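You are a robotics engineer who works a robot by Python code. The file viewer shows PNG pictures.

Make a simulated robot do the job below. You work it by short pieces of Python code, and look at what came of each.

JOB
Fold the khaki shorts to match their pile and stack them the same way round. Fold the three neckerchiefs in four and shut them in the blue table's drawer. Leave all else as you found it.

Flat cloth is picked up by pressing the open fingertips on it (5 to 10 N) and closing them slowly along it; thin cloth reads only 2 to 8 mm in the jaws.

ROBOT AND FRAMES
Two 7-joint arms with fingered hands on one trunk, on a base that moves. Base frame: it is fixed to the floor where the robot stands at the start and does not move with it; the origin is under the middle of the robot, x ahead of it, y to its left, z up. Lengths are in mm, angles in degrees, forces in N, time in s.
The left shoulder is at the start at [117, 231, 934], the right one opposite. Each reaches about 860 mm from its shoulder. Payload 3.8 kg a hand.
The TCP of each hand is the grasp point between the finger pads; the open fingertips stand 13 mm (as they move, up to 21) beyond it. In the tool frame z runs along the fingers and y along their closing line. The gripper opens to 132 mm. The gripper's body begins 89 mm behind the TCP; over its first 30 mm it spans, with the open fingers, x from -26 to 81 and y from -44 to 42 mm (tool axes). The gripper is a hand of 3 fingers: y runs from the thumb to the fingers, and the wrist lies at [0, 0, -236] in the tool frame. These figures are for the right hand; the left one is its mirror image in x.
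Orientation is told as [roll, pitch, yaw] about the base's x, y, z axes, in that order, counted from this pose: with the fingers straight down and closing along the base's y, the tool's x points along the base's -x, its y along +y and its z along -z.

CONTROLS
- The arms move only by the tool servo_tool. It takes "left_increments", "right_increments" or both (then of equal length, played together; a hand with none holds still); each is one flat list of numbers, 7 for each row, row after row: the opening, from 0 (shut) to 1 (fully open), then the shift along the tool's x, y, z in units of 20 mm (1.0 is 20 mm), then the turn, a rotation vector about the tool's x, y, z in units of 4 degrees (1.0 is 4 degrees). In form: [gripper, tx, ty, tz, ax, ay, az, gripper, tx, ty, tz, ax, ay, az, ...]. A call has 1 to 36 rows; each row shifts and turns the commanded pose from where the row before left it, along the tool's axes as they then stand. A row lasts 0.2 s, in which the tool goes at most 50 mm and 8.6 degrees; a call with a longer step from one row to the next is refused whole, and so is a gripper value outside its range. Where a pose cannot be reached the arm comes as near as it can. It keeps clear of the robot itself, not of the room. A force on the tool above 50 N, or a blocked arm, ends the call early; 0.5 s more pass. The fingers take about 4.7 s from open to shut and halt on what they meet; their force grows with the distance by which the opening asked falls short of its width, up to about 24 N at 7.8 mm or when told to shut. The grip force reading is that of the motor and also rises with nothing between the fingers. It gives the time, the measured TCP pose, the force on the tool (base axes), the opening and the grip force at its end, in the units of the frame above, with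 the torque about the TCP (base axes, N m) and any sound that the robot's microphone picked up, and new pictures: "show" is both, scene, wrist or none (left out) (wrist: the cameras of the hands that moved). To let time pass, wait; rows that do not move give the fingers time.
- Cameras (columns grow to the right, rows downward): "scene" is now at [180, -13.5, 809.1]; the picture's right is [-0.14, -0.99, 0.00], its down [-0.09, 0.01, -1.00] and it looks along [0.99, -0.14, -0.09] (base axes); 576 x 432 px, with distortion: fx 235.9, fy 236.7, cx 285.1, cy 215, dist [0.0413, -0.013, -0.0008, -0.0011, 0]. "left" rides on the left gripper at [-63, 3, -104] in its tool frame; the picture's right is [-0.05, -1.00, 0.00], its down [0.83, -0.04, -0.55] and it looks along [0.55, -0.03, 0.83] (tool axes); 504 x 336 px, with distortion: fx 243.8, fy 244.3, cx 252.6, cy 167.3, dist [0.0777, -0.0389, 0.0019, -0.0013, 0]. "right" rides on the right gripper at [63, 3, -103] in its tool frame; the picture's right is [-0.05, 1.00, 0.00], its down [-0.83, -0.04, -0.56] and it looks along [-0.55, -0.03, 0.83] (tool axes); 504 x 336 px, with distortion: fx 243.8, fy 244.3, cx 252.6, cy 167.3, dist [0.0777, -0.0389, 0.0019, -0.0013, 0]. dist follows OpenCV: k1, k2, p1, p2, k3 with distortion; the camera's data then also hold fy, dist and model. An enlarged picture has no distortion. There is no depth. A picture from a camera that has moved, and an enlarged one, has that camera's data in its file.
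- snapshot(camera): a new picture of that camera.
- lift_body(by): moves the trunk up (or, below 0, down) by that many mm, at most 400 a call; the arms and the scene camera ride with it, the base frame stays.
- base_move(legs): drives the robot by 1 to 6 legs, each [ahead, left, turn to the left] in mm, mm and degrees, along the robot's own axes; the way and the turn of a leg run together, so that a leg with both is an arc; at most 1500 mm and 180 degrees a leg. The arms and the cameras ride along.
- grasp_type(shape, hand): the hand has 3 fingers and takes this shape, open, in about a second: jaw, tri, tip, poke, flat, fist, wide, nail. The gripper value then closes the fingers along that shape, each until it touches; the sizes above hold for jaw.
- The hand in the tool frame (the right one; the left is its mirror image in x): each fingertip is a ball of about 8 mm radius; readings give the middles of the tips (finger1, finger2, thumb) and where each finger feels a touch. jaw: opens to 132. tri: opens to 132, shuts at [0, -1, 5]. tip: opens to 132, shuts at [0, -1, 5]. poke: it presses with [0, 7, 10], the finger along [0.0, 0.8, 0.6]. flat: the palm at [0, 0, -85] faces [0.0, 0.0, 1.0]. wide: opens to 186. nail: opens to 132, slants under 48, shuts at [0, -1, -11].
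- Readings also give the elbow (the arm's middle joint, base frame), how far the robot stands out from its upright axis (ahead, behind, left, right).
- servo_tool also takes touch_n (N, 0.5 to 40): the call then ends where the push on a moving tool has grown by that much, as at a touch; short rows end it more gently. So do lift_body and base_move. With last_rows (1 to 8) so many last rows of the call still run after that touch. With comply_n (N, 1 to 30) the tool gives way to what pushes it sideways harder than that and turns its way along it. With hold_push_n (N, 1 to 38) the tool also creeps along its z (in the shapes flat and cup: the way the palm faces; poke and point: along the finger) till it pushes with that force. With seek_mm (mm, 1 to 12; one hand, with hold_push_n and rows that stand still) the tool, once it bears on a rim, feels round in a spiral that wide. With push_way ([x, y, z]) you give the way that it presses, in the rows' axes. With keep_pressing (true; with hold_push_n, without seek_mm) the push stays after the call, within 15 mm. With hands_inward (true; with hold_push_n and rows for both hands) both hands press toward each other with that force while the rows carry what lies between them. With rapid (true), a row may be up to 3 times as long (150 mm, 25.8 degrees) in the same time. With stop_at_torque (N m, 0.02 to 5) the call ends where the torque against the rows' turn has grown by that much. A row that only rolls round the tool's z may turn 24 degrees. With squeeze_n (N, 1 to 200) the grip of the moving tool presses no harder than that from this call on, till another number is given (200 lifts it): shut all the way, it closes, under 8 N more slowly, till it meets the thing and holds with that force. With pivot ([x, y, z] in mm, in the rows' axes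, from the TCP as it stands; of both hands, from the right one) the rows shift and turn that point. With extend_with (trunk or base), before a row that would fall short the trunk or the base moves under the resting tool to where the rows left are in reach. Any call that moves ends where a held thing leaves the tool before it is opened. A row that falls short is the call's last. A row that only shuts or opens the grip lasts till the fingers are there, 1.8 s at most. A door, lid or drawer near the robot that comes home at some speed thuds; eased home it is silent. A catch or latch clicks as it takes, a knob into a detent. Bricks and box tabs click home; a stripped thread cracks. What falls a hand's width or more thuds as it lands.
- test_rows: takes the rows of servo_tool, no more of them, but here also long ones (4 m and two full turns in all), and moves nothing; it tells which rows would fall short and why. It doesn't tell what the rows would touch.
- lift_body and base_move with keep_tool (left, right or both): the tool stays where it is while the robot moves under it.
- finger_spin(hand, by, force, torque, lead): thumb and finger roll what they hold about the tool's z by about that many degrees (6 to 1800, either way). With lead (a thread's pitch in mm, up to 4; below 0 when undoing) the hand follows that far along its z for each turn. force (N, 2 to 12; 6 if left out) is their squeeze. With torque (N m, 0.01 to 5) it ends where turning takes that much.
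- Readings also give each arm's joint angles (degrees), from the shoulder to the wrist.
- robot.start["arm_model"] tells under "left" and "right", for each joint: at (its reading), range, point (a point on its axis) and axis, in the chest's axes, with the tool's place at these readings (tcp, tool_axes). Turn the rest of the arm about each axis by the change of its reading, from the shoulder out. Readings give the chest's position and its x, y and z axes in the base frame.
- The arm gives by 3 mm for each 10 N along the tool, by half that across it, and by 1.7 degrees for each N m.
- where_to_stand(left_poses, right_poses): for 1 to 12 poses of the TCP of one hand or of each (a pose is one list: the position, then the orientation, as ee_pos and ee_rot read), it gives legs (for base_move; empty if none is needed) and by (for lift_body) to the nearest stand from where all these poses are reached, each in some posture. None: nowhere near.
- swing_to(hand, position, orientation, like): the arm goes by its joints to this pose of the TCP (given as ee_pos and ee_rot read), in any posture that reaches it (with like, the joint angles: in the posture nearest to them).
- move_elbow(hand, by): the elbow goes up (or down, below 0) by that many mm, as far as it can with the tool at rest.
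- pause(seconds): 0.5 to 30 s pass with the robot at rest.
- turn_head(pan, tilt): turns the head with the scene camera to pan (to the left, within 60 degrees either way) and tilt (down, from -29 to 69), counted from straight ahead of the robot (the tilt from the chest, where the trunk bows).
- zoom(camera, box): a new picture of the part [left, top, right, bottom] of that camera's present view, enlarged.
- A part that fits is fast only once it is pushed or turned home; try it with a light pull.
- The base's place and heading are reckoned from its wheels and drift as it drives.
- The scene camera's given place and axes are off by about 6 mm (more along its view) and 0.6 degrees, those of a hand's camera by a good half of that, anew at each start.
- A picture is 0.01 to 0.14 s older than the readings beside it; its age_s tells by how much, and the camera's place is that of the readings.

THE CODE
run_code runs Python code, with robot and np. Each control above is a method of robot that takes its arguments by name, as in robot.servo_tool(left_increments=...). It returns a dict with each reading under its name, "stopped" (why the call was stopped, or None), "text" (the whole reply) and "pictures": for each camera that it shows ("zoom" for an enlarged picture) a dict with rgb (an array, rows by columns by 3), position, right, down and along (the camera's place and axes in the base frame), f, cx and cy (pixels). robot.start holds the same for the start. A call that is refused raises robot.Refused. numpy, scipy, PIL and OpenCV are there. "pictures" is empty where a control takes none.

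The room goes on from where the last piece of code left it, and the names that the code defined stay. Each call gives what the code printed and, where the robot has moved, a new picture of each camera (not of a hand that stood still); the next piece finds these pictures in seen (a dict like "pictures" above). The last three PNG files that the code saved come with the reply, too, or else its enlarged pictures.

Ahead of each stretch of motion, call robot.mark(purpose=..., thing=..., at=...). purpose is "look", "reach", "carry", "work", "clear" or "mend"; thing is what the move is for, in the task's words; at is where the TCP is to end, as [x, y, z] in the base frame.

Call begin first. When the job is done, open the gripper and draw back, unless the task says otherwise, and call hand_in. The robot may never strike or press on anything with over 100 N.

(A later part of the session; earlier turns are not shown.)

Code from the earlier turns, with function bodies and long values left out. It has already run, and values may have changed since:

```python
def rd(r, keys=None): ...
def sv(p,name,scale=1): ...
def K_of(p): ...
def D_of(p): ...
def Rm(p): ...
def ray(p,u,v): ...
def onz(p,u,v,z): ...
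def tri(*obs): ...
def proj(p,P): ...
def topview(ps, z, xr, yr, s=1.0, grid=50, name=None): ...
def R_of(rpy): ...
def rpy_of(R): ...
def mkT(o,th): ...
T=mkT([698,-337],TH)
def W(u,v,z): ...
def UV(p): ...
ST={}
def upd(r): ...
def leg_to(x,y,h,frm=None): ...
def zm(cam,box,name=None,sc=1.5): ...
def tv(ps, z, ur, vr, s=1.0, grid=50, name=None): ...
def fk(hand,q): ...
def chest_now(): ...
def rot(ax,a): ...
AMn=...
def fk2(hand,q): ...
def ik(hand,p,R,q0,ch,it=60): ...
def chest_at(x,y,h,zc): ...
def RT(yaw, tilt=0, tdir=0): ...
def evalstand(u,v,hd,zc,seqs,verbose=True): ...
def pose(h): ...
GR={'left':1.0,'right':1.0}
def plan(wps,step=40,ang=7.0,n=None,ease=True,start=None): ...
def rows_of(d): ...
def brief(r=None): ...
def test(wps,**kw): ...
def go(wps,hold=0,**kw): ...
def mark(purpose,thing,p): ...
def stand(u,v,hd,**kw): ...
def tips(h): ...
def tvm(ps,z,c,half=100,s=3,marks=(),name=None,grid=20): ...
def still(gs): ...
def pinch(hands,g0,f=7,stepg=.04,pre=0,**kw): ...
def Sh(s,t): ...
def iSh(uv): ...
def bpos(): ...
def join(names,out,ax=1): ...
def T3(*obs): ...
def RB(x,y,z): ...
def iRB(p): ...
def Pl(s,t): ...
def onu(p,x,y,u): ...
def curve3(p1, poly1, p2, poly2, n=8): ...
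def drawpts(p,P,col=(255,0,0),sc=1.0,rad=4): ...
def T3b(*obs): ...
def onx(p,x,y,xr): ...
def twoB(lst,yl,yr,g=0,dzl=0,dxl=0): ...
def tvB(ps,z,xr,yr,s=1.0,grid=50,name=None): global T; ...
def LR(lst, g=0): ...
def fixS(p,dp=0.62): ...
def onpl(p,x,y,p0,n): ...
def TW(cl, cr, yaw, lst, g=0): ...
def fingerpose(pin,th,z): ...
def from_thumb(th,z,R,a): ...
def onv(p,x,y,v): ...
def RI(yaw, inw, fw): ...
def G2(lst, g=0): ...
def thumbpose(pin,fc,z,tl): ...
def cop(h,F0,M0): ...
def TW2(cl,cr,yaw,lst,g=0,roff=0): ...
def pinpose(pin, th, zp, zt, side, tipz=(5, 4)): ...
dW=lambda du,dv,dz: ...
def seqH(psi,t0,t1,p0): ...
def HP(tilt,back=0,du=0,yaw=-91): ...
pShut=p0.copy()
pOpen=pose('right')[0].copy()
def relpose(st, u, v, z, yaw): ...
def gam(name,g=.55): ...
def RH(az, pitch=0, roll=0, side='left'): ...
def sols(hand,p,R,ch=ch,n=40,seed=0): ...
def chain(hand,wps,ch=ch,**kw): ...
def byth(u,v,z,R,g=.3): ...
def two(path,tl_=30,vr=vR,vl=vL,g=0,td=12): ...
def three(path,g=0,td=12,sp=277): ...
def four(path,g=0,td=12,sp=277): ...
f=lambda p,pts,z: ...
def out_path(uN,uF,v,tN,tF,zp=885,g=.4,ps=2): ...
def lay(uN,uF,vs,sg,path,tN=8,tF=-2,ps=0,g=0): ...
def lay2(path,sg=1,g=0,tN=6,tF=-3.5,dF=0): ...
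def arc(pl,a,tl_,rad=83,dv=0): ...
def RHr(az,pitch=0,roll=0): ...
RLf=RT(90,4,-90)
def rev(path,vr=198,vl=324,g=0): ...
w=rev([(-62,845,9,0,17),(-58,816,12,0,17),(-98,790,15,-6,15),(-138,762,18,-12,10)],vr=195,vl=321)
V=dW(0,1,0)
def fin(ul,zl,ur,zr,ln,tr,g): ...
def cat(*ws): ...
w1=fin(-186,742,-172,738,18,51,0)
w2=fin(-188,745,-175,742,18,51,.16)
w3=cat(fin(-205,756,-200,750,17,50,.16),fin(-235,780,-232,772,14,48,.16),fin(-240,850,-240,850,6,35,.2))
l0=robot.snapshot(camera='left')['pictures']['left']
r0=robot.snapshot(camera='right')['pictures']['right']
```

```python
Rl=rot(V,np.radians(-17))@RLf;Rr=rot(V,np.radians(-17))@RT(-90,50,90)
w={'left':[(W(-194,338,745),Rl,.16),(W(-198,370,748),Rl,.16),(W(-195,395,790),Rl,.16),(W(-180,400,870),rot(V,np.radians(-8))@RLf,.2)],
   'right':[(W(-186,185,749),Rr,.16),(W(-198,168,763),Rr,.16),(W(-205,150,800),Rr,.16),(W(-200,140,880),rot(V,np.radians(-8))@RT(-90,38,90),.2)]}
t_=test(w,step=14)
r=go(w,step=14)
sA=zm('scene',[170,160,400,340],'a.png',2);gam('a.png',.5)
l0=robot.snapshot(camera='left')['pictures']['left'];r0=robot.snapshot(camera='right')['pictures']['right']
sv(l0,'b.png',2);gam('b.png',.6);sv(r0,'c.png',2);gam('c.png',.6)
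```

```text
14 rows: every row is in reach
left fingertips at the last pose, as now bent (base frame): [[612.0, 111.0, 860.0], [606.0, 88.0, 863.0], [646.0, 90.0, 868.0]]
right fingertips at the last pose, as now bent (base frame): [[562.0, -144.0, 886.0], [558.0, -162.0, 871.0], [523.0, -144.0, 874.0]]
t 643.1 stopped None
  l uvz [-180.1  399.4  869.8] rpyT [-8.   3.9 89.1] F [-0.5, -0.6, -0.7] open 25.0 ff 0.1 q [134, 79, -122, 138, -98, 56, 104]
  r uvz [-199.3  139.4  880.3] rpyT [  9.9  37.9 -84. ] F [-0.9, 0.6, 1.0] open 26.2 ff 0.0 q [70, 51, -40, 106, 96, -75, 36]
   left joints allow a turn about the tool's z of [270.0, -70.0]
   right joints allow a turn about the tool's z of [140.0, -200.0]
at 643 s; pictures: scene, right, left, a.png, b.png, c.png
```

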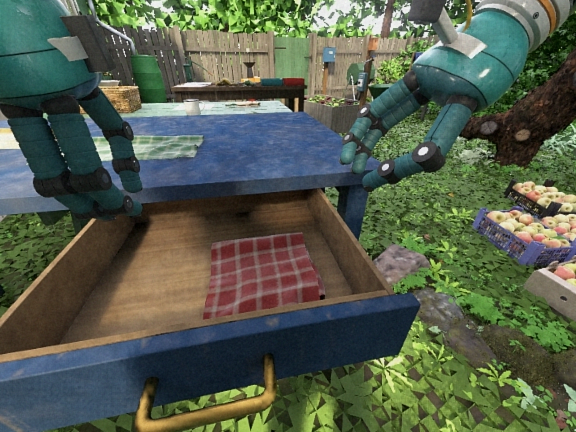

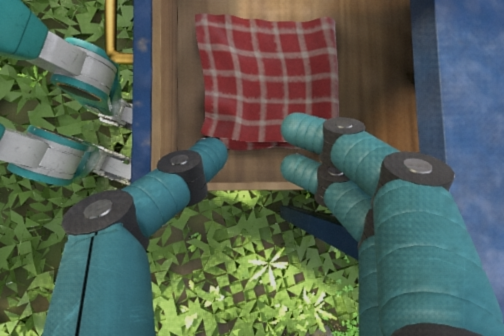

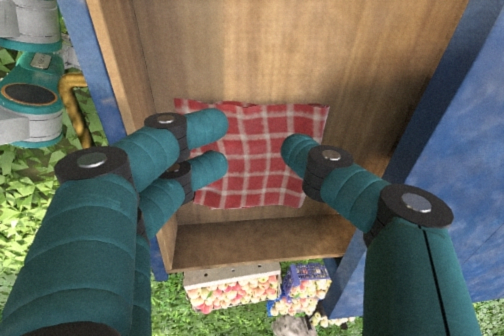

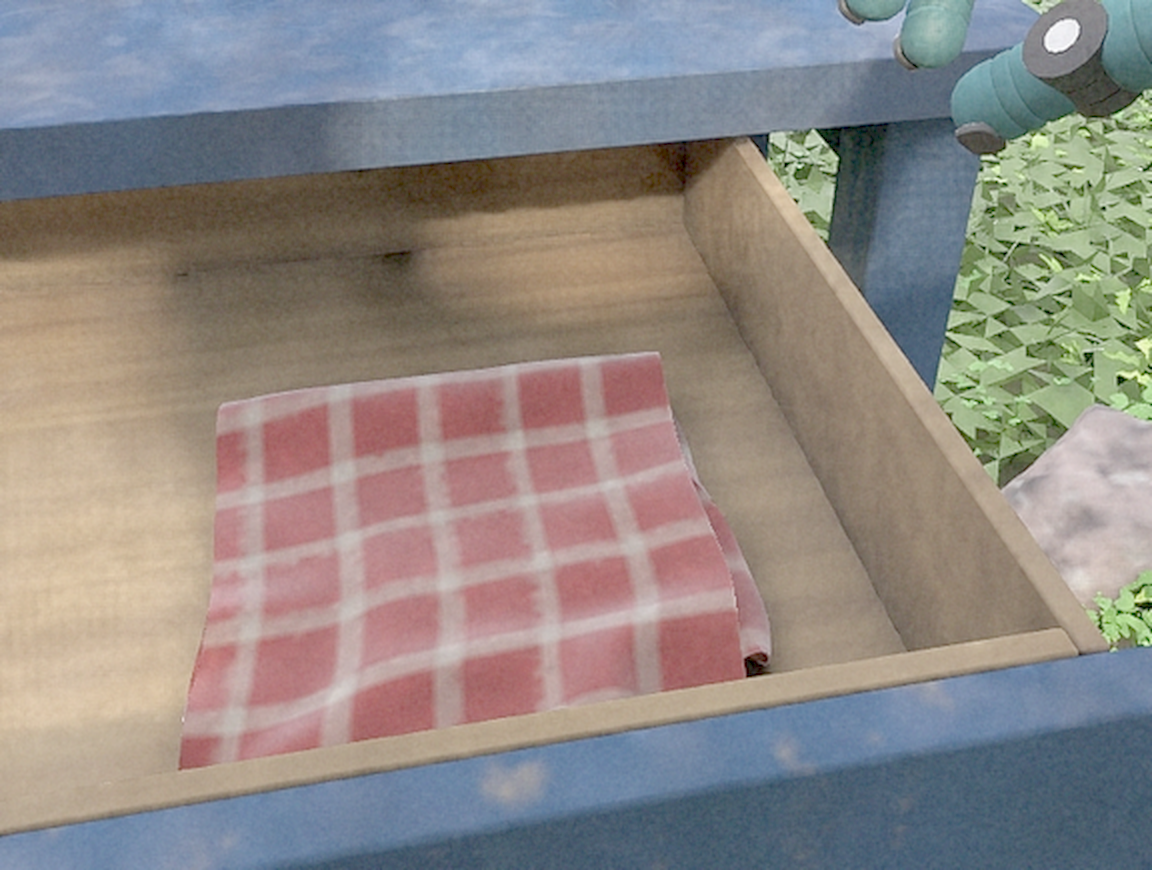

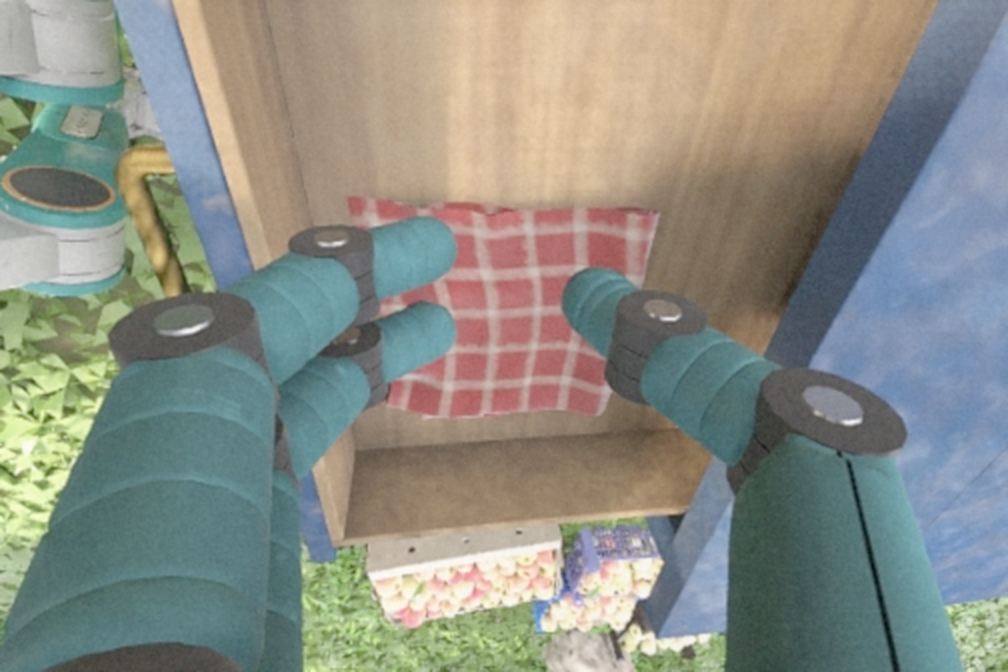

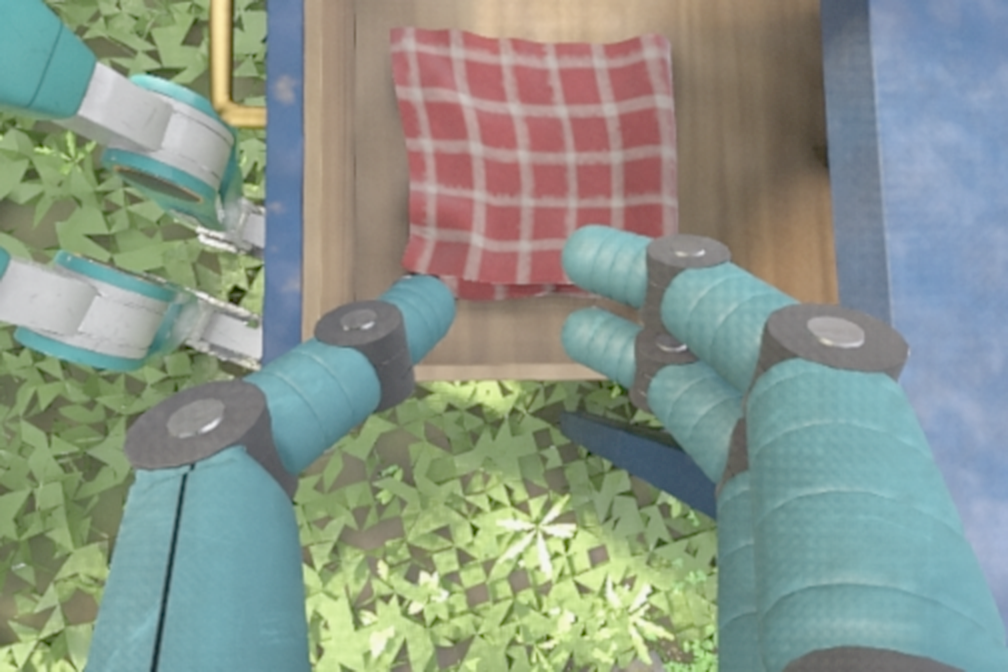

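```python
print('red',f(r0,[(392,30),(668,35),(403,268),(678,230),(460,297)],700),f(l0,[(348,198),(660,212),(603,415)],700))
print('drawer L cam: left wall?',f(l0,[(268,20),(355,450),(700,428)],689))
def pk(uN,uF,v,z,tN=4,tF=-2,ps=0): return {'left':[(W(uF,v,z),RT(ps,tF,ps))],'right':[(W(uN,v,z),RT(ps,tN,ps))]}
def ly(v,z,ln,uN=-200,uF=-92): return {'left':[(W(uF,v,z),rot(dW(1,0,0),np.radians(-ln))@RT(0,-2,0))],'right':[(W(uN,v,z),rot(dW(1,0,0),np.radians(-ln))@RT(0,4,0))]}
for st in [(-270,830,-48),(-250,800,-55)]:
    print('pick',st);evalstand(*st,1117,cat(pk(177,287,531,821),pk(177,287,531,980)))
for st in [(-270,830,-72),(-250,840,-78),(-250,800,-55)]:
    print('lay',st);evalstand(*st,1117,cat(ly(330,860,0),ly(470,735,16),ly(500,770,14),ly(190,870,0)))
```

```text
red [[-243.0, 343.0], [-63.0, 345.0], [-242.0, 193.0], [-65.0, 214.0], [-208.0, 174.0]] [[-241.0, 359.0], [-58.0, 349.0], [-62.0, 170.0]]
drawer L cam: left wall? [[-264.0, 438.0], [-268.0, 137.0], [40.0, 131.0]]
pick (-270, 830, -48)
  l rel [595. 214. 821.] ext 530 err 0.0 0.0 [ 116.   54. -111.   74.  -66.   64.   -6.] elb [ 246.  799. 1180.]
  l rel [595. 214. 980.] ext 533 err 0.0 0.0 [ 130.   58. -108.   73.  -60.   80.   -7.] elb [ 233.  821. 1253.]
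  r rel [521. 132. 821.] ext 566 err 0.0 0.0 [103.  10. -68.  60.  75. -86. -68.] elb [-126.  446. 1064.]
  r rel [521. 132. 980.] ext 568 err 0.0 0.0 [116.  13. -60.  60.  84. -99. -68.] elb [-119.  447. 1151.]
pick (-250, 800, -55)
  l rel [528. 286. 821.] ext 468 err 0.0 0.0 [ 120.   69. -118.   94.  -70.   58.    3.] elb [ 287.  789. 1209.]
  l rel [528. 286. 980.] ext 471 err 0.0 0.0 [ 136.   75. -114.   93.  -62.   77.    0.] elb [ 273.  824. 1270.]
  r rel [465. 195. 821.] ext 569 err 0.0 0.0 [105.   2. -70.  59.  76. -86. -67.] elb [-125.  443. 1066.]
  r rel [465. 195. 980.] ext 570 err 0.1 0.0 [119.   5. -60.  58.  84. -99. -67.] elb [-119.  443. 1154.]
lay (-270, 830, -72)
  l rel [531.  15. 860.] ext 506 err 0.0 0.0 [ 124.   37. -106.   82.  -67.   64.   46.] elb [  97.  541. 1208.]
  l rel [397.  58. 735.] ext 346 err 0.1 0.0 [ 119.   40. -123.  124. -130.   47.  109.] elb [ 126.  548. 1175.]
  l rel [369.  67. 770.] ext 310 err 0.0 0.0 [ 124.   43. -122.  131. -125.   49.  110.] elb [ 132.  558. 1206.]
  l rel [664. -28. 870.] ext 644 err 17.0 1.5 [ 116.    2. -105.    4.  -56.   85.    7.] elb [ -70.  511. 1108.]
  r rel [497. -88. 860.] ext 440 err 0.0 0.0 [ 87.  47. -55. 101.  78. -96. -93.] elb [-509.  373. 1049.]
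  r rel [364. -45. 735.] ext 338 err 0.1 0.0 [ 75.  37. -76. 125.  42. -98. -62.] elb [-486.  406.  959.]
  r rel [335. -35. 770.] ext 312 err 0.0 0.0 [  77.   34.  -73.  131.   48. -104.  -57.] elb [-470.  403.  963.]
  r rel [ 630. -131.  870.] ext 558 err 0.2 0.0 [  96.   40.  -57.   64.   79.  -93. -120.] elb [-458.  365. 1080.]
lay (-250, 840, -78)
  l rel [532.  49. 860.] ext 493 err 0.1 0.0 [ 125.   41. -108.   86.  -67.   63.   50.] elb [ 110.  525. 1215.]
  l rel [395.  78. 735.] ext 336 err 0.1 0.0 [ 119.   42. -124.  126. -131.   49.  115.] elb [ 126.  523. 1175.]
  l rel [365.  84. 770.] ext 301 err 0.0 0.0 [ 123.   45. -123.  133. -127.   51.  116.] elb [ 132.  532. 1205.]
  l rel [669.  19. 870.] ext 631 err 4.3 0.8 [ 115.    8. -107.    9.  -56.   84.   11.] elb [ -50.  495. 1114.]
  r rel [509. -57. 860.] ext 463 err 0.0 0.0 [ 90.  41. -57.  95.  78. -96. -99.] elb [-503.  404. 1051.]
  r rel [372. -28. 735.] ext 349 err 0.1 0.0 [ 77.  35. -76. 123.  43. -95. -68.] elb [-499.  437.  963.]
  r rel [343. -22. 770.] ext 322 err 0.0 0.0 [  78.   34.  -73.  129.   48. -102.  -63.] elb [-487.  433.  969.]
  r rel [646. -86. 870.] ext 584 err 0.1 0.0 [ 100.   32.  -59.   52.   79.  -92. -128.] elb [-431.  398. 1088.]
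lay (-250, 800, -55)
  l rel [ 476. -140.  860.] ext 548 err 0.1 0.0 [125.  14. -99.  68. -67.  70.  39.] elb [  78.  567. 1182.]
  l rel [361. -60. 735.] ext 384 err 0.1 0.0 [ 123.   21. -119.  115. -122.   44.  101.] elb [ 121.  582. 1175.]
  l rel [336. -43. 770.] ext 350 err 0.0 0.0 [ 128.   24. -117.  123. -118.   45.  102.] elb [ 127.  593. 1208.]
  l rel [ 590. -220.  870.] ext 687 err 49.4 4.3 [ 122.   -7. -100.   19.  -59.   78.   14.] elb [ -28.  549. 1129.]
  r rel [ 414. -229.  860.] ext 335 err 0.0 0.0 [ 67.  72. -41. 126.  83. -93. -79.] elb [-512.  304. 1061.]
  r rel [ 299. -148.  735.] ext 255 err 2.6 0.4 [  49.   44.  -61.  142.   30. -113.  -58.] elb [-456.  373.  893.]
  r rel [ 274. -131.  770.] ext 227 err 19.8 3.5 [  66.   42.  -71.  142.   47. -113.  -41.] elb [-386.  334.  940.]
  r rel [ 528. -309.  870.] ext 455 err 0.0 0.0 [  75.   73.  -46.   97.   86.  -91. -105.] elb [-495.  296. 1084.]
at 643 s; pictures: none, as the robot has not moved
```

```python
print(ST.keys() if hasattr(ST,'keys') else ST)
print(GR)
print(bpos())
for h in ['left','right']:
    print(h,pose(h))
print(pShut,pOpen)
```

```text
dict_keys(['stopped', 'time_s', 'left_ee_pos', 'left_ee_rot', 'left_wrist_force', 'left_moment', 'left_opening', 'left_finger_force', 'left_shape', 'left_fingertips', 'left_joint angles', 'left_elbow', 'right_ee_pos', 'right_ee_rot', 'right_wrist_force', 'right_moment', 'right_opening', 'right_finger_force', 'right_shape', 'right_fingertips', 'right_joint angles', 'right_elbow', 'trunk travel left (down, up)', 'robot x, y, heading', 'stands out', 'chest position', 'chest axes', 'head pan, tilt', 'arm_model', "left joints allow a turn about the tool's z of", "right joints allow a turn about the tool's z of", 'left_mean force', 'left_touch', 'right_mean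 force', 'right_touch', 'stopped in row 3 (right hand)', 'stopped in row 7 (right hand)', 'right_still pressing with', 'stopped in row 2 (right hand)', 'stopped in row 5 (right hand)', 'taken', 'every row is in reach', 'right fingertips at the last pose, as now bent (base frame)', 'stopped in row 8 (left hand)', 'stopped in row 6 (left hand)', 'stopped in row 9 (left hand)'])
{'left': 0.2, 'right': 0.2}
[-616.3  333.4  -20.5]
left (array([625.9,  95.2, 869.8]), array([[-0.26997381, -0.95588437,  0.11575494],
       [-0.96046242,  0.25885424, -0.10250084],
       [ 0.06801529, -0.13885081, -0.98797488]]))
right (array([ 540.9, -151.3,  880.3]), array([[ 0.12071869,  0.95735563,  0.26248277],
       [ 0.77979529, -0.25507803,  0.57171191],
       [ 0.6142852 ,  0.13566652, -0.77733409]]))
[745.1 -19.5 714.5] [466.9  60.1 711.8]
at 643 s; pictures: none, as the robot has not moved
```

```python
S=robot.snapshot(camera='scene')['pictures']['scene'];sv(S,'a.png',2)
L=robot.snapshot(camera='left')['pictures']['left'];sv(L,'b.png',2)
print(ST['stands out'],ST['chest position'],ST['trunk travel left (down, up)'],T)
brief()
```

```text
[540.0, 280.0, 540.0, 490.0] [211.7, 126.6, 1116.7] [-415.0, 67.0] {'o': array([ 698., -337.]), 'th': -14.8, 'U': array([ 0.96682339, -0.25544576]), 'V': array([0.25544576, 0.96682339])}
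  l uvz [-180.1  399.4  869.8] rpyT [-8.   3.9 89.1] F [-0.5, -0.6, -0.7] open 25.0 ff 0.1 q [134, 79, -122, 138, -98, 56, 104]
  r uvz [-199.3  139.4  880.3] rpyT [  9.9  37.9 -84. ] F [-0.9, 0.6, 1.0] open 26.2 ff 0.0 q [70, 51, -40, 106, 96, -75, 36]
at 643 s; pictures: a.png, b.png
```

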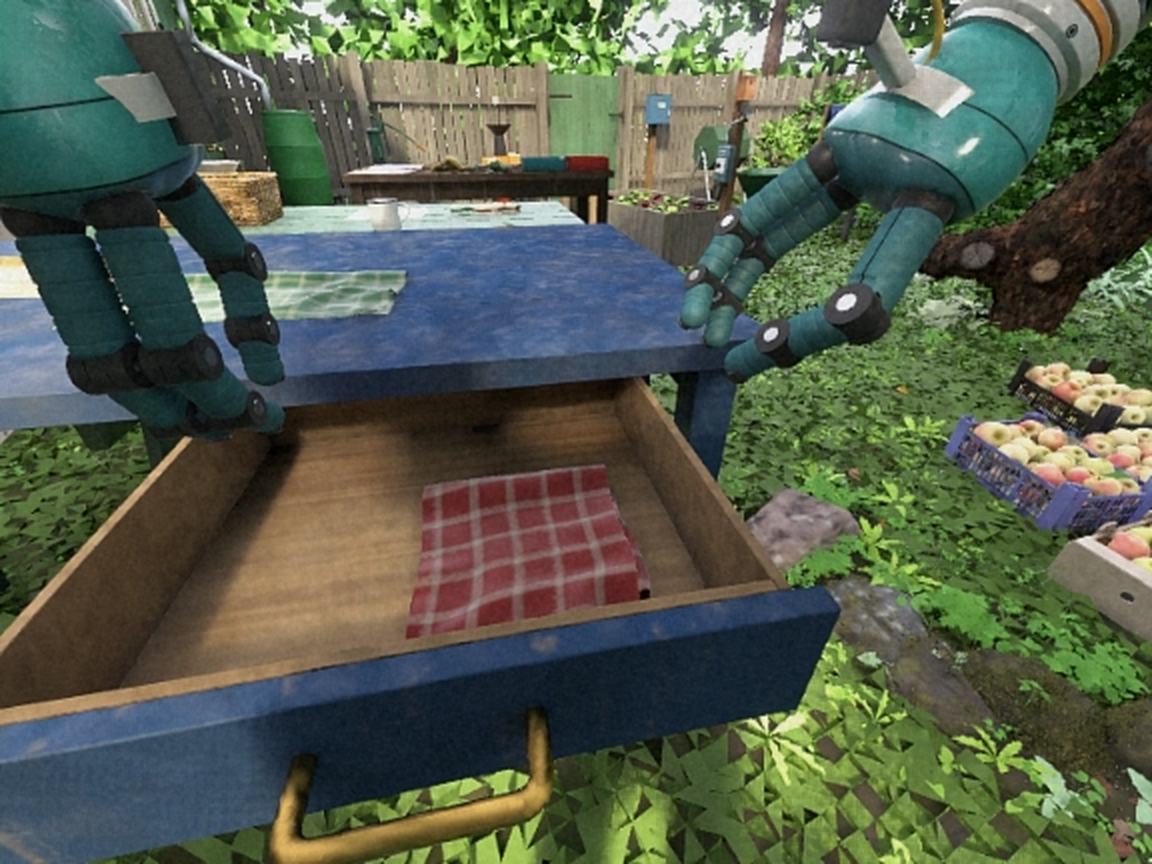

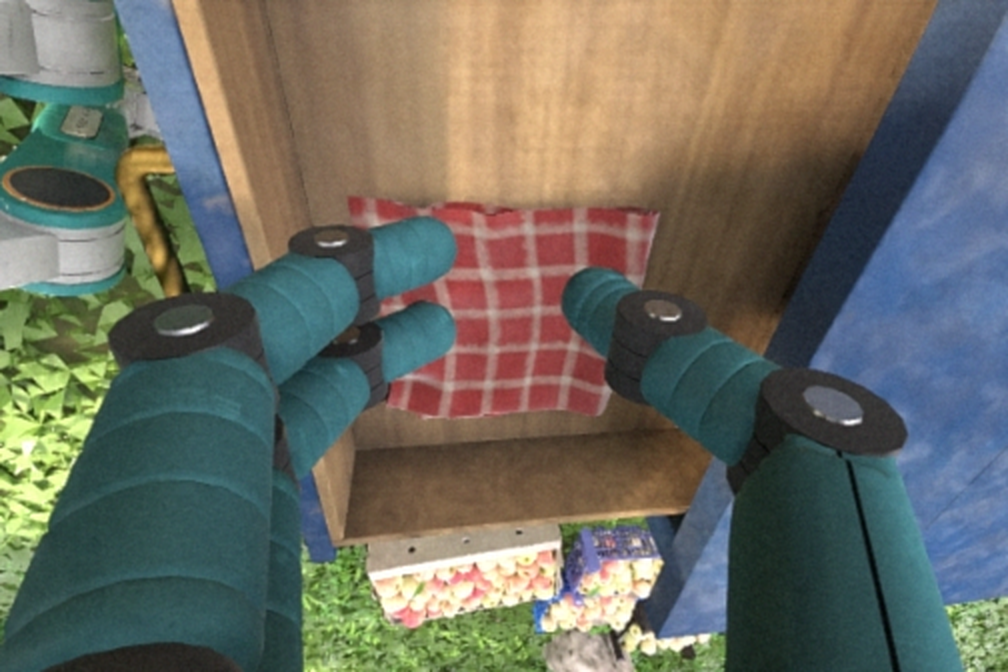

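```python
stG=(-270,830,-48)
def relR(st,yaw,tilt): 
    y=yaw-st[2]+bpos()[2];return RT(y,tilt,y)
pR,_=relpose(stG,160,545,925,0);pL,_=relpose(stG,295,545,925,0)
RR=relR(stG,0,8);RL=relR(stG,0,-2)
print(UV(pR),UV(pL),iRB(pR),iRB(pL))
wp={'left':[(pL,RL,.55)],'right':[(pR,RR,.55)]}
test(wp,step=40)
evalstand(*stG,1116,{'left':[(W(295,545,925),RT(0,-2,0)),(W(287,530,815),RT(0,-2,0)),(W(287,530,985),RT(0,-2,0))],'right':[(W(160,545,925),RT(0,8,0)),(W(177,532,815),RT(0,8,0)),(W(177,532,985),RT(0,8,0))]})
print(AMn['left']['rg'],AMn['right']['rg'])
```

```text
[-103.3  279.2  925. ] [ 16.4 341.5 925. ] [499.5 128.9 925. ] [589.9 229.2 925. ]
19 rows: every row is in reach
left fingertips at the last pose, as now bent (base frame): [[809.0, 13.0, 919.0], [786.0, 7.0, 920.0], [807.0, -32.0, 921.0]]
right fingertips at the last pose, as now bent (base frame): [[654.0, -22.0, 917.0], [677.0, -17.0, 920.0], [675.0, -61.0, 920.0]]
  l rel [590. 229. 925.] ext 522 err 0.0 0.0 [ 126.   60. -110.   77.  -62.   74.   -7.] elb [ 244.  829. 1232.]
  l rel [596. 213. 815.] ext 532 err 0.0 0.0 [ 116.   53. -112.   74.  -65.   63.   -6.] elb [ 245.  797. 1177.]
  l rel [596. 213. 985.] ext 535 err 0.0 0.0 [ 131.   58. -108.   73.  -59.   81.   -8.] elb [ 231.  820. 1255.]
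  r rel [500. 129. 925.] ext 528 err 0.0 0.0 [109.  18. -62.  75.  79. -93. -59.] elb [-139.  418. 1110.]
  r rel [521. 133. 815.] ext 551 err 0.0 0.0 [100.  13. -68.  67.  72. -83. -65.] elb [-138.  433. 1054.]
  r rel [521. 133. 985.] ext 552 err 0.0 0.0 [115.  16. -59.  66.  82. -97. -65.] elb [-129.  433. 1147.]
[[ -66.  170.]
 [ -23.  147.]
 [-147.  147.]
 [   2.  144.]
 [-164.  164.]
 [-115.  115.]
 [-172.  172.]] [[ -66.  170.]
 [ -23.  147.]
 [-147.  147.]
 [   2.  144.]
 [-164.  164.]
 [-115.  115.]
 [-172.  172.]]
at 643 s; pictures: scene
```

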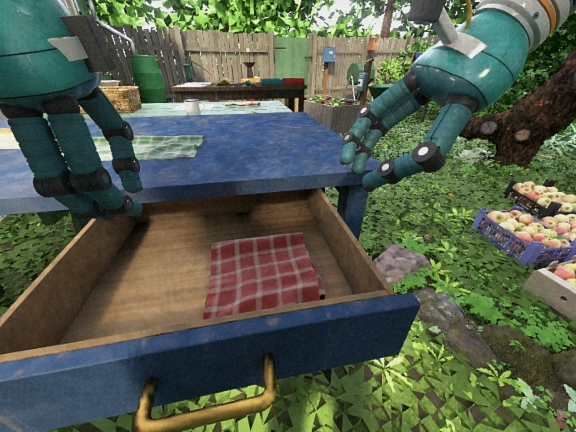

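```python
mark('reach','green neckerchief',W(177,532,865))
r=go(wp,step=40)
def legs_through(sts):
    # legs as arcs through table-frame stands
    out=[];x=list(ST['robot x, y, heading']);sv_=list(x)
    for (u,v,hd) in sts:
        p=W(u,v,0);out.append(leg_to(p[0],p[1],hd+T['th']));ST['robot x, y, heading']=[p[0],p[1],hd+T['th']]
    ST['robot x, y, heading']=sv_;return out
print(legs_through([(-570,770,-35),stG]))
S=robot.snapshot(camera='scene')['pictures']['scene'];sv(S,'a.png',2)
```

```text
t 647.3 stopped None
  l uvz [ 17.  342.2 924.9] rpyT [ 0.   1.9 27.6] F [-0.5, -0.8, -0.4] open 72.3 ff 0.1 q [125, 60, -108, 77, -63, 75, -7]
  r uvz [-103.4  279.5  923.8] rpyT [-0.2 -8.  27.6] F [-0.2, 0.4, -0.4] open 72.6 ff 0.0 q [108, 18, -62, 76, 78, -94, -59]
   left joints allow a turn about the tool's z of [170.0, -190.0]
   right joints allow a turn about the tool's z of [240.0, -110.0]
[[-162.71694708735276, 409.02054396294955, -14.5], [185.32678622312625, 244.24693384838048, -13.0]]
at 647 s; pictures: scene, right, left, a.png
```

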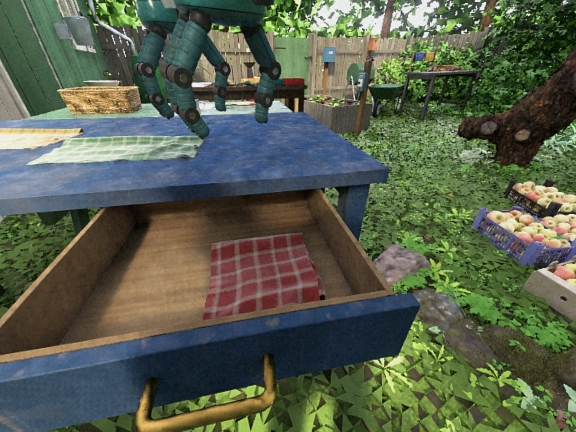

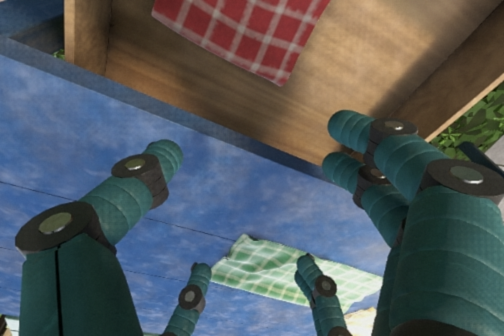

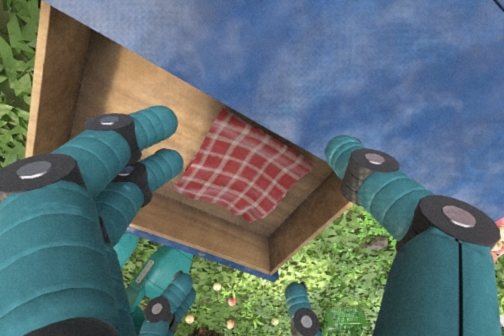

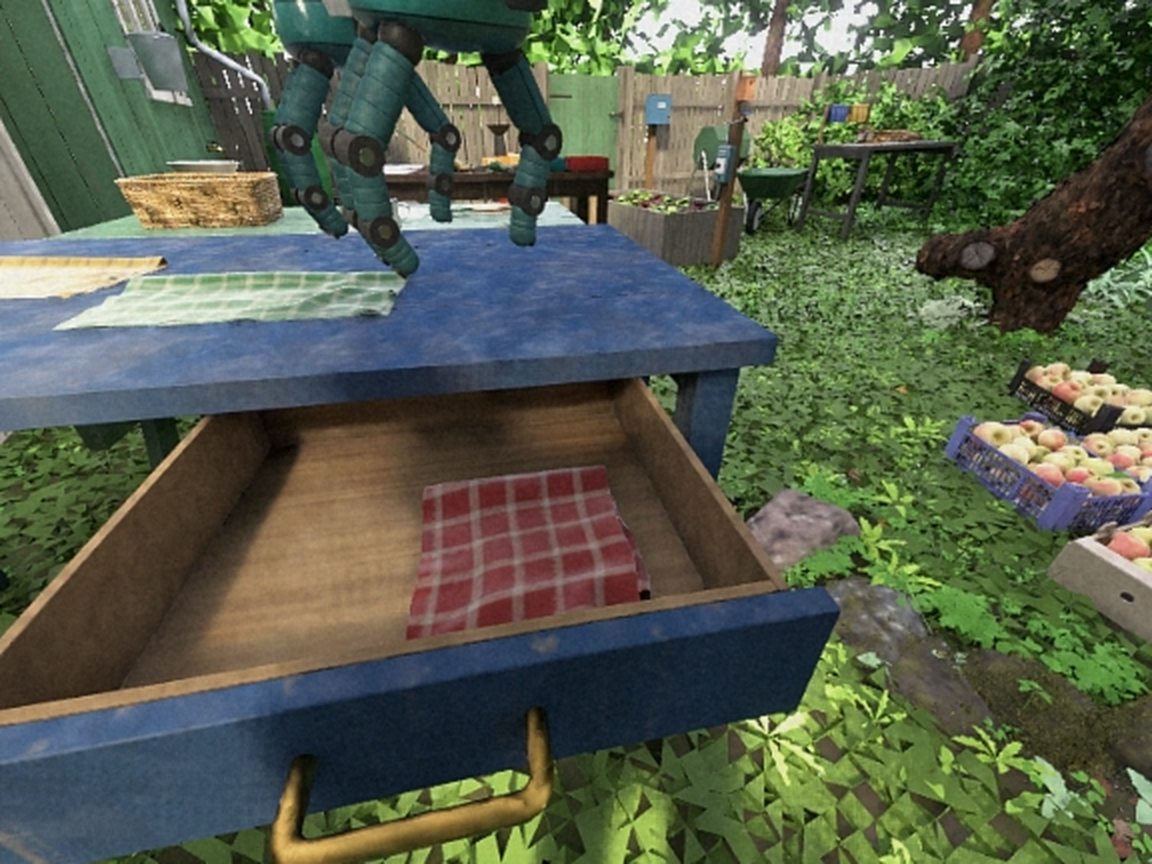

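```python
r=upd(robot.base_move(legs=legs_through([(-570,775,-35),stG])))
print(r['stopped'],bpos(),ST['chest position']);brief(r)
S=robot.snapshot(camera='scene')['pictures']['scene'];sv(S,'a.png',2)
L=robot.snapshot(camera='left')['pictures']['left'];sv(L,'b.png',2)
Rr_=robot.snapshot(camera='right')['pictures']['right'];sv(Rr_,'c.png',2)
```

```text
None [-265.   836.8  -48.2] [664.5, 510.7, 1117.4]
t 653.8 stopped None
  l uvz [295.7 544.9 925.5] rpyT [ 0.   1.9 -0.1] F [-0.5, -0.2, -0.4] open 72.3 ff 0.0 q [125, 60, -108, 77, -63, 75, -7]
  r uvz [159.6 545.  924.7] rpyT [-0.2 -8.  -0.3] F [-0.2, 0.1, -0.4] open 72.6 ff 0.1 q [108, 18, -62, 76, 78, -94, -59]
at 654 s; pictures: scene, right, left, a.png, b.png, c.png
```

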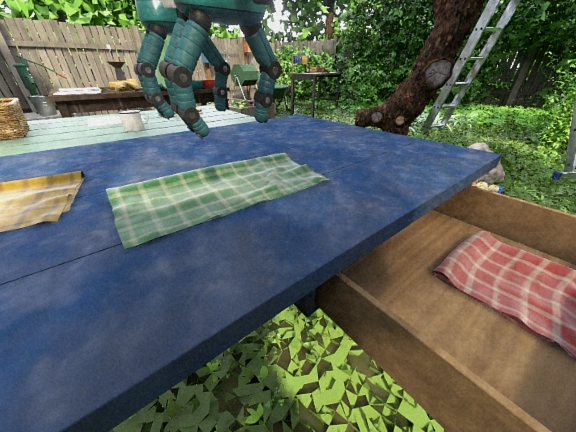

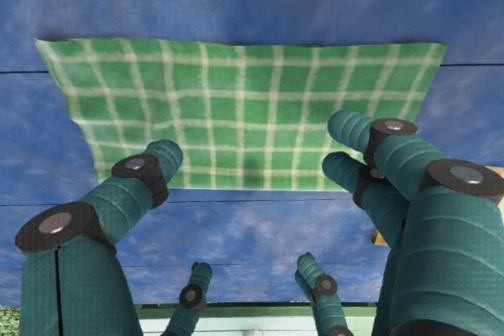

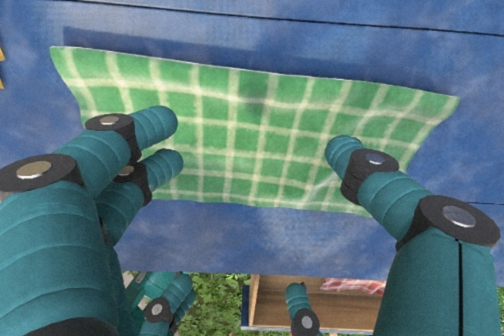

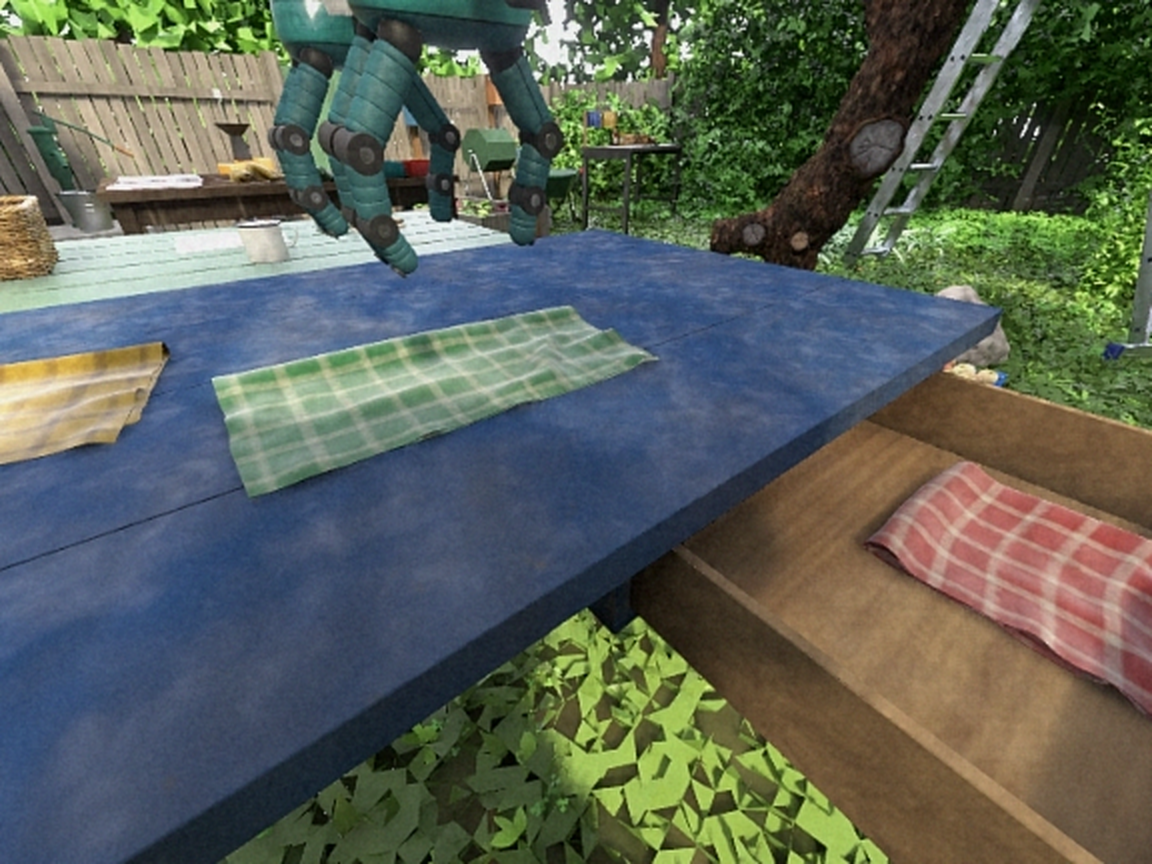

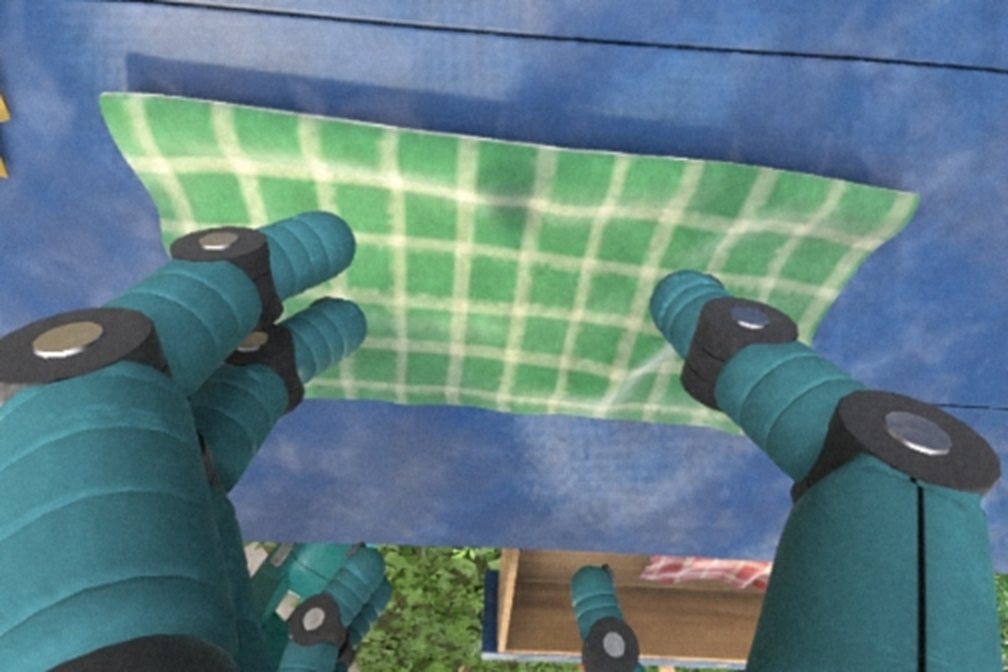

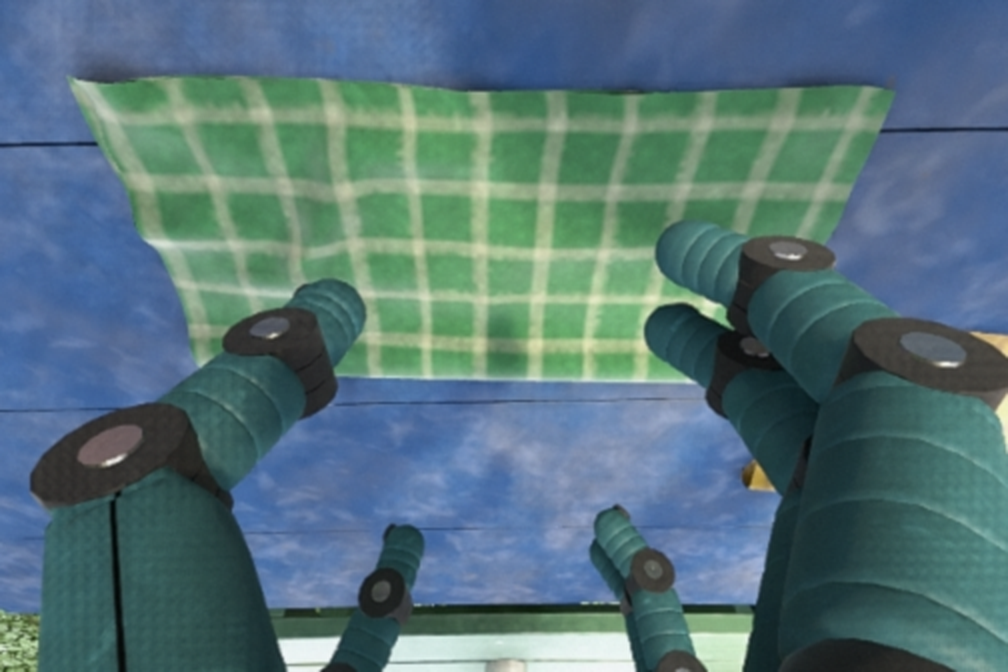

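```python
print('R near corners',f(Rr_,[(68,78),(893,91)],806), 'near edge',f(Rr_,[(260,78),(480,92),(700,90)],806))
print('L far corners',f(L,[(102,95),(920,196)],820),f(L,[(102,95),(920,196)],812),'mid',f(L,[(540,146)],820))
Sx=fixS(S,.4)
print('S',f(Sx,[(250,497),(659,358)],806),f(Sx,[(212,378),(570,306)],820))
print(T3((L,51,47.5),(Sx,106,189)),T3((L,460,98),(Sx,285,153)))
print(T3((Rr_,34,39),(Sx,329.5,179)),T3((Rr_,446.5,45.5),(Sx,125,248.5)))
tv(Rr_,808,(90,350),(340,760),s=2.5,grid=20,name='a.png')
tv(L,808,(90,350),(340,760),s=2.5,grid=20,name='b.png')
zm('scene',(95,130,345,270),'c.png',2)
```

```text
R near corners [[129.0, 380.0], [152.0, 701.0]] near edge [[132.0, 453.0], [141.0, 538.0], [146.0, 625.0]]
L far corners [[318.0, 697.0], [296.0, 369.0]] [[316.0, 703.0], [293.0, 362.0]] mid [[310.0, 531.0]]
S [[136.0, 697.0], [120.0, 383.0]] [[283.0, 689.0], [253.0, 375.0]]
(array([315.9, 694.2, 812.4]), [7.2, 7.2]) (array([288.1, 348.9, 803.4]), [4.5, 4.5])
(array([129.5, 373.2, 799.7]), [1.2, 1.2]) (array([151.1, 700.1, 800.4]), [4.5, 4.5])
at 654 s; pictures: a.png, b.png, c.png
```

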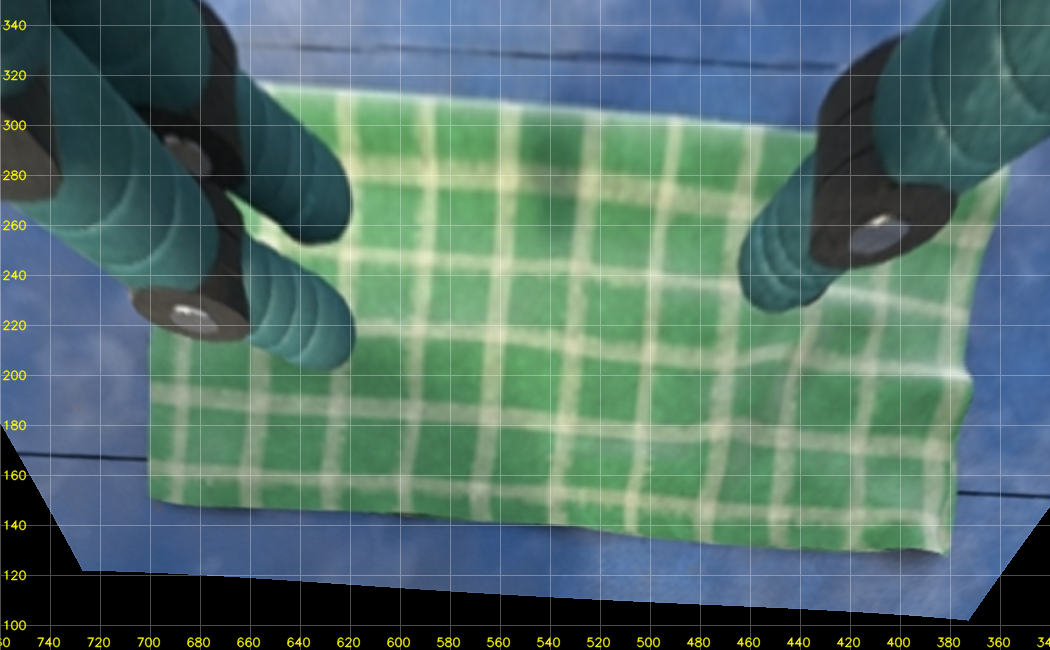

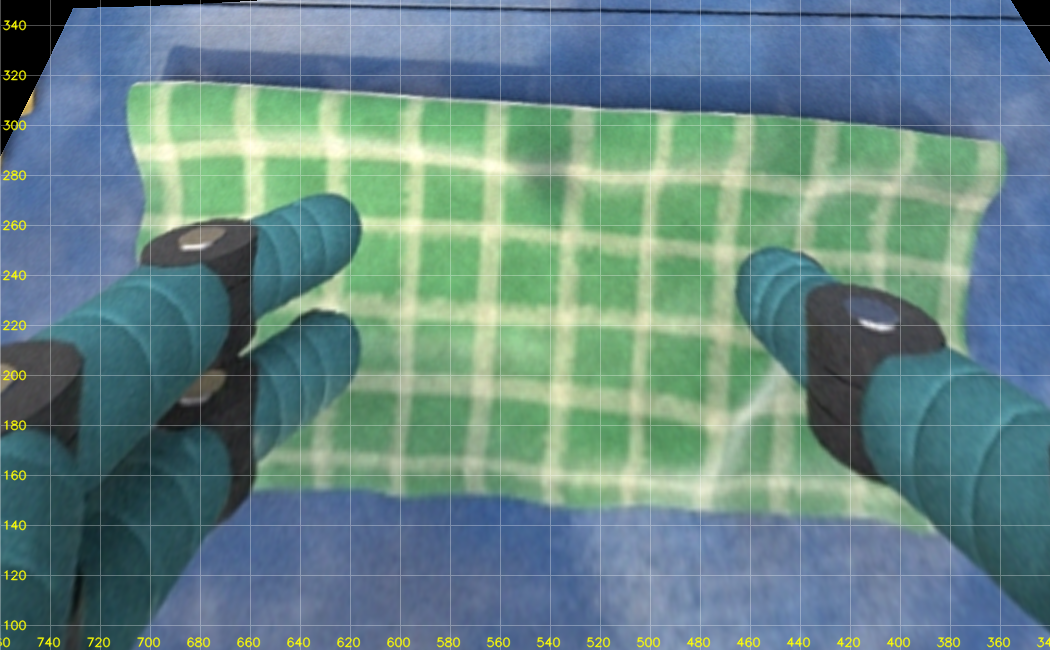

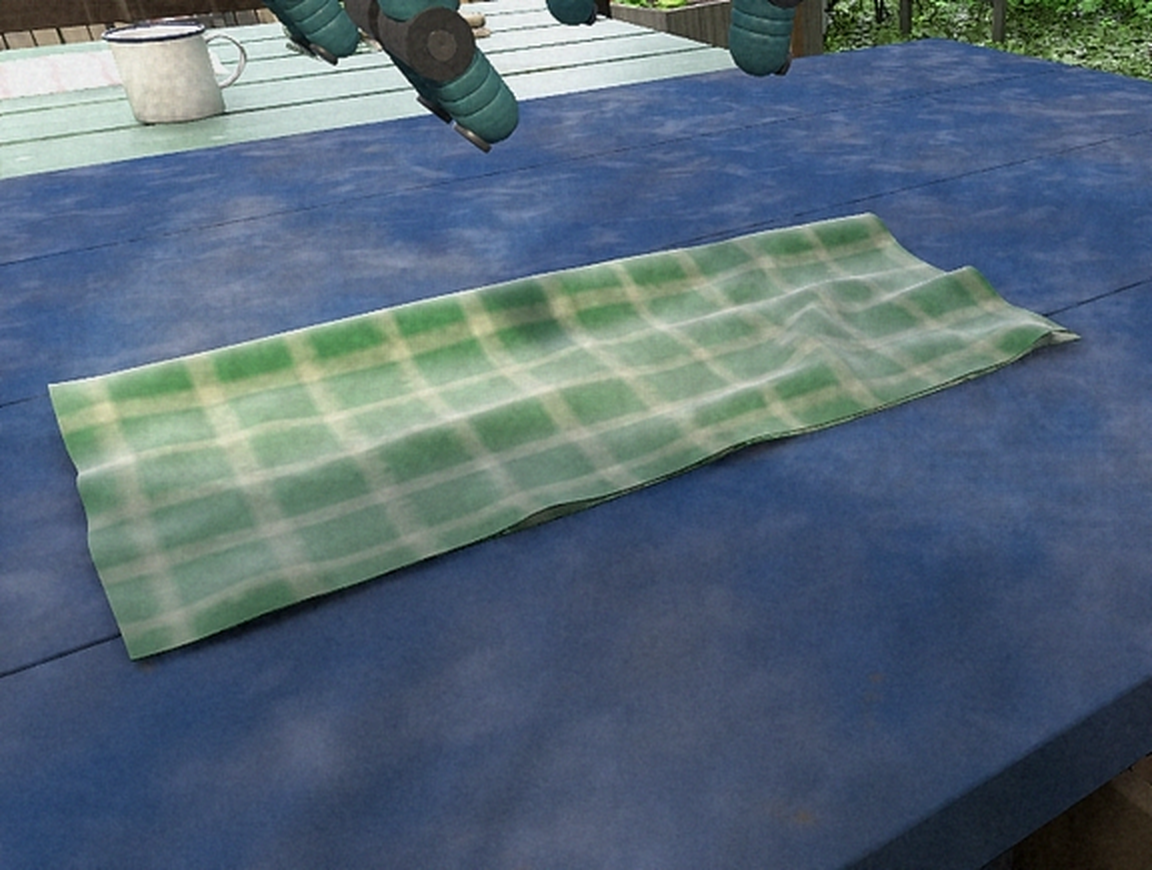

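```python
ps=-3.5
pN=W(177,525,824);pF=W(289,519,824)
mark('reach','green neckerchief',pN)
wp={'left':[(W(290,521,862),RT(ps,-2,ps),.55),(pF,RT(ps,-2,ps),.55)],'right':[(W(174,527,862),RT(ps,6,ps),.55),(pN,RT(ps,6,ps),.55)]}
test(wp,step=25)
r=go(wp,step=25)
for h in('left','right'): print(h,[UV(t).tolist() for t in tips(h)])
L=robot.snapshot(camera='left')['pictures']['left'];sv(L,'b.png',2)
Rr_=robot.snapshot(camera='right')['pictures']['right'];sv(Rr_,'c.png',2)
zm('scene',(95,100,345,270),'a.png',2)
```

```text
6 rows: every row is in reach
left fingertips at the last pose, as now bent (base frame): [[1136.0, 129.0, 818.0], [1113.0, 136.0, 818.0], [1096.0, 48.0, 819.0]]
right fingertips at the last pose, as now bent (base frame): [[1007.0, 171.0, 817.0], [1030.0, 163.0, 819.0], [990.0, 82.0, 820.0]]
t 655.4 stopped None
  l uvz [290.5 518.6 823.6] rpyT [ 0.3  2.  -3.4] F [-0.5, -0.2, -0.3] open 72.3 ff 0.0 q [114, 51, -108, 70, -66, 67, -10]
  r uvz [177.9 524.9 824. ] rpyT [-0.1 -6.1 -3.5] F [0.2, 0.0, -0.4] open 72.6 ff 0.1 q [101, 12, -67, 64, 72, -86, -64]
   left joints allow a turn about the tool's z of [160.0, -200.0]
   right joints allow a turn about the tool's z of [270.0, -110.0]
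left [[304.4, 562.6, 818.3], [280.6, 563.3, 818.3], [287.9, 473.8, 818.9]]
right [[169.1, 570.2, 817.0], [193.1, 567.8, 819.7], [176.0, 480.5, 820.4]]
at 655 s; pictures: scene, right, left, b.png, c.png, a.png
```

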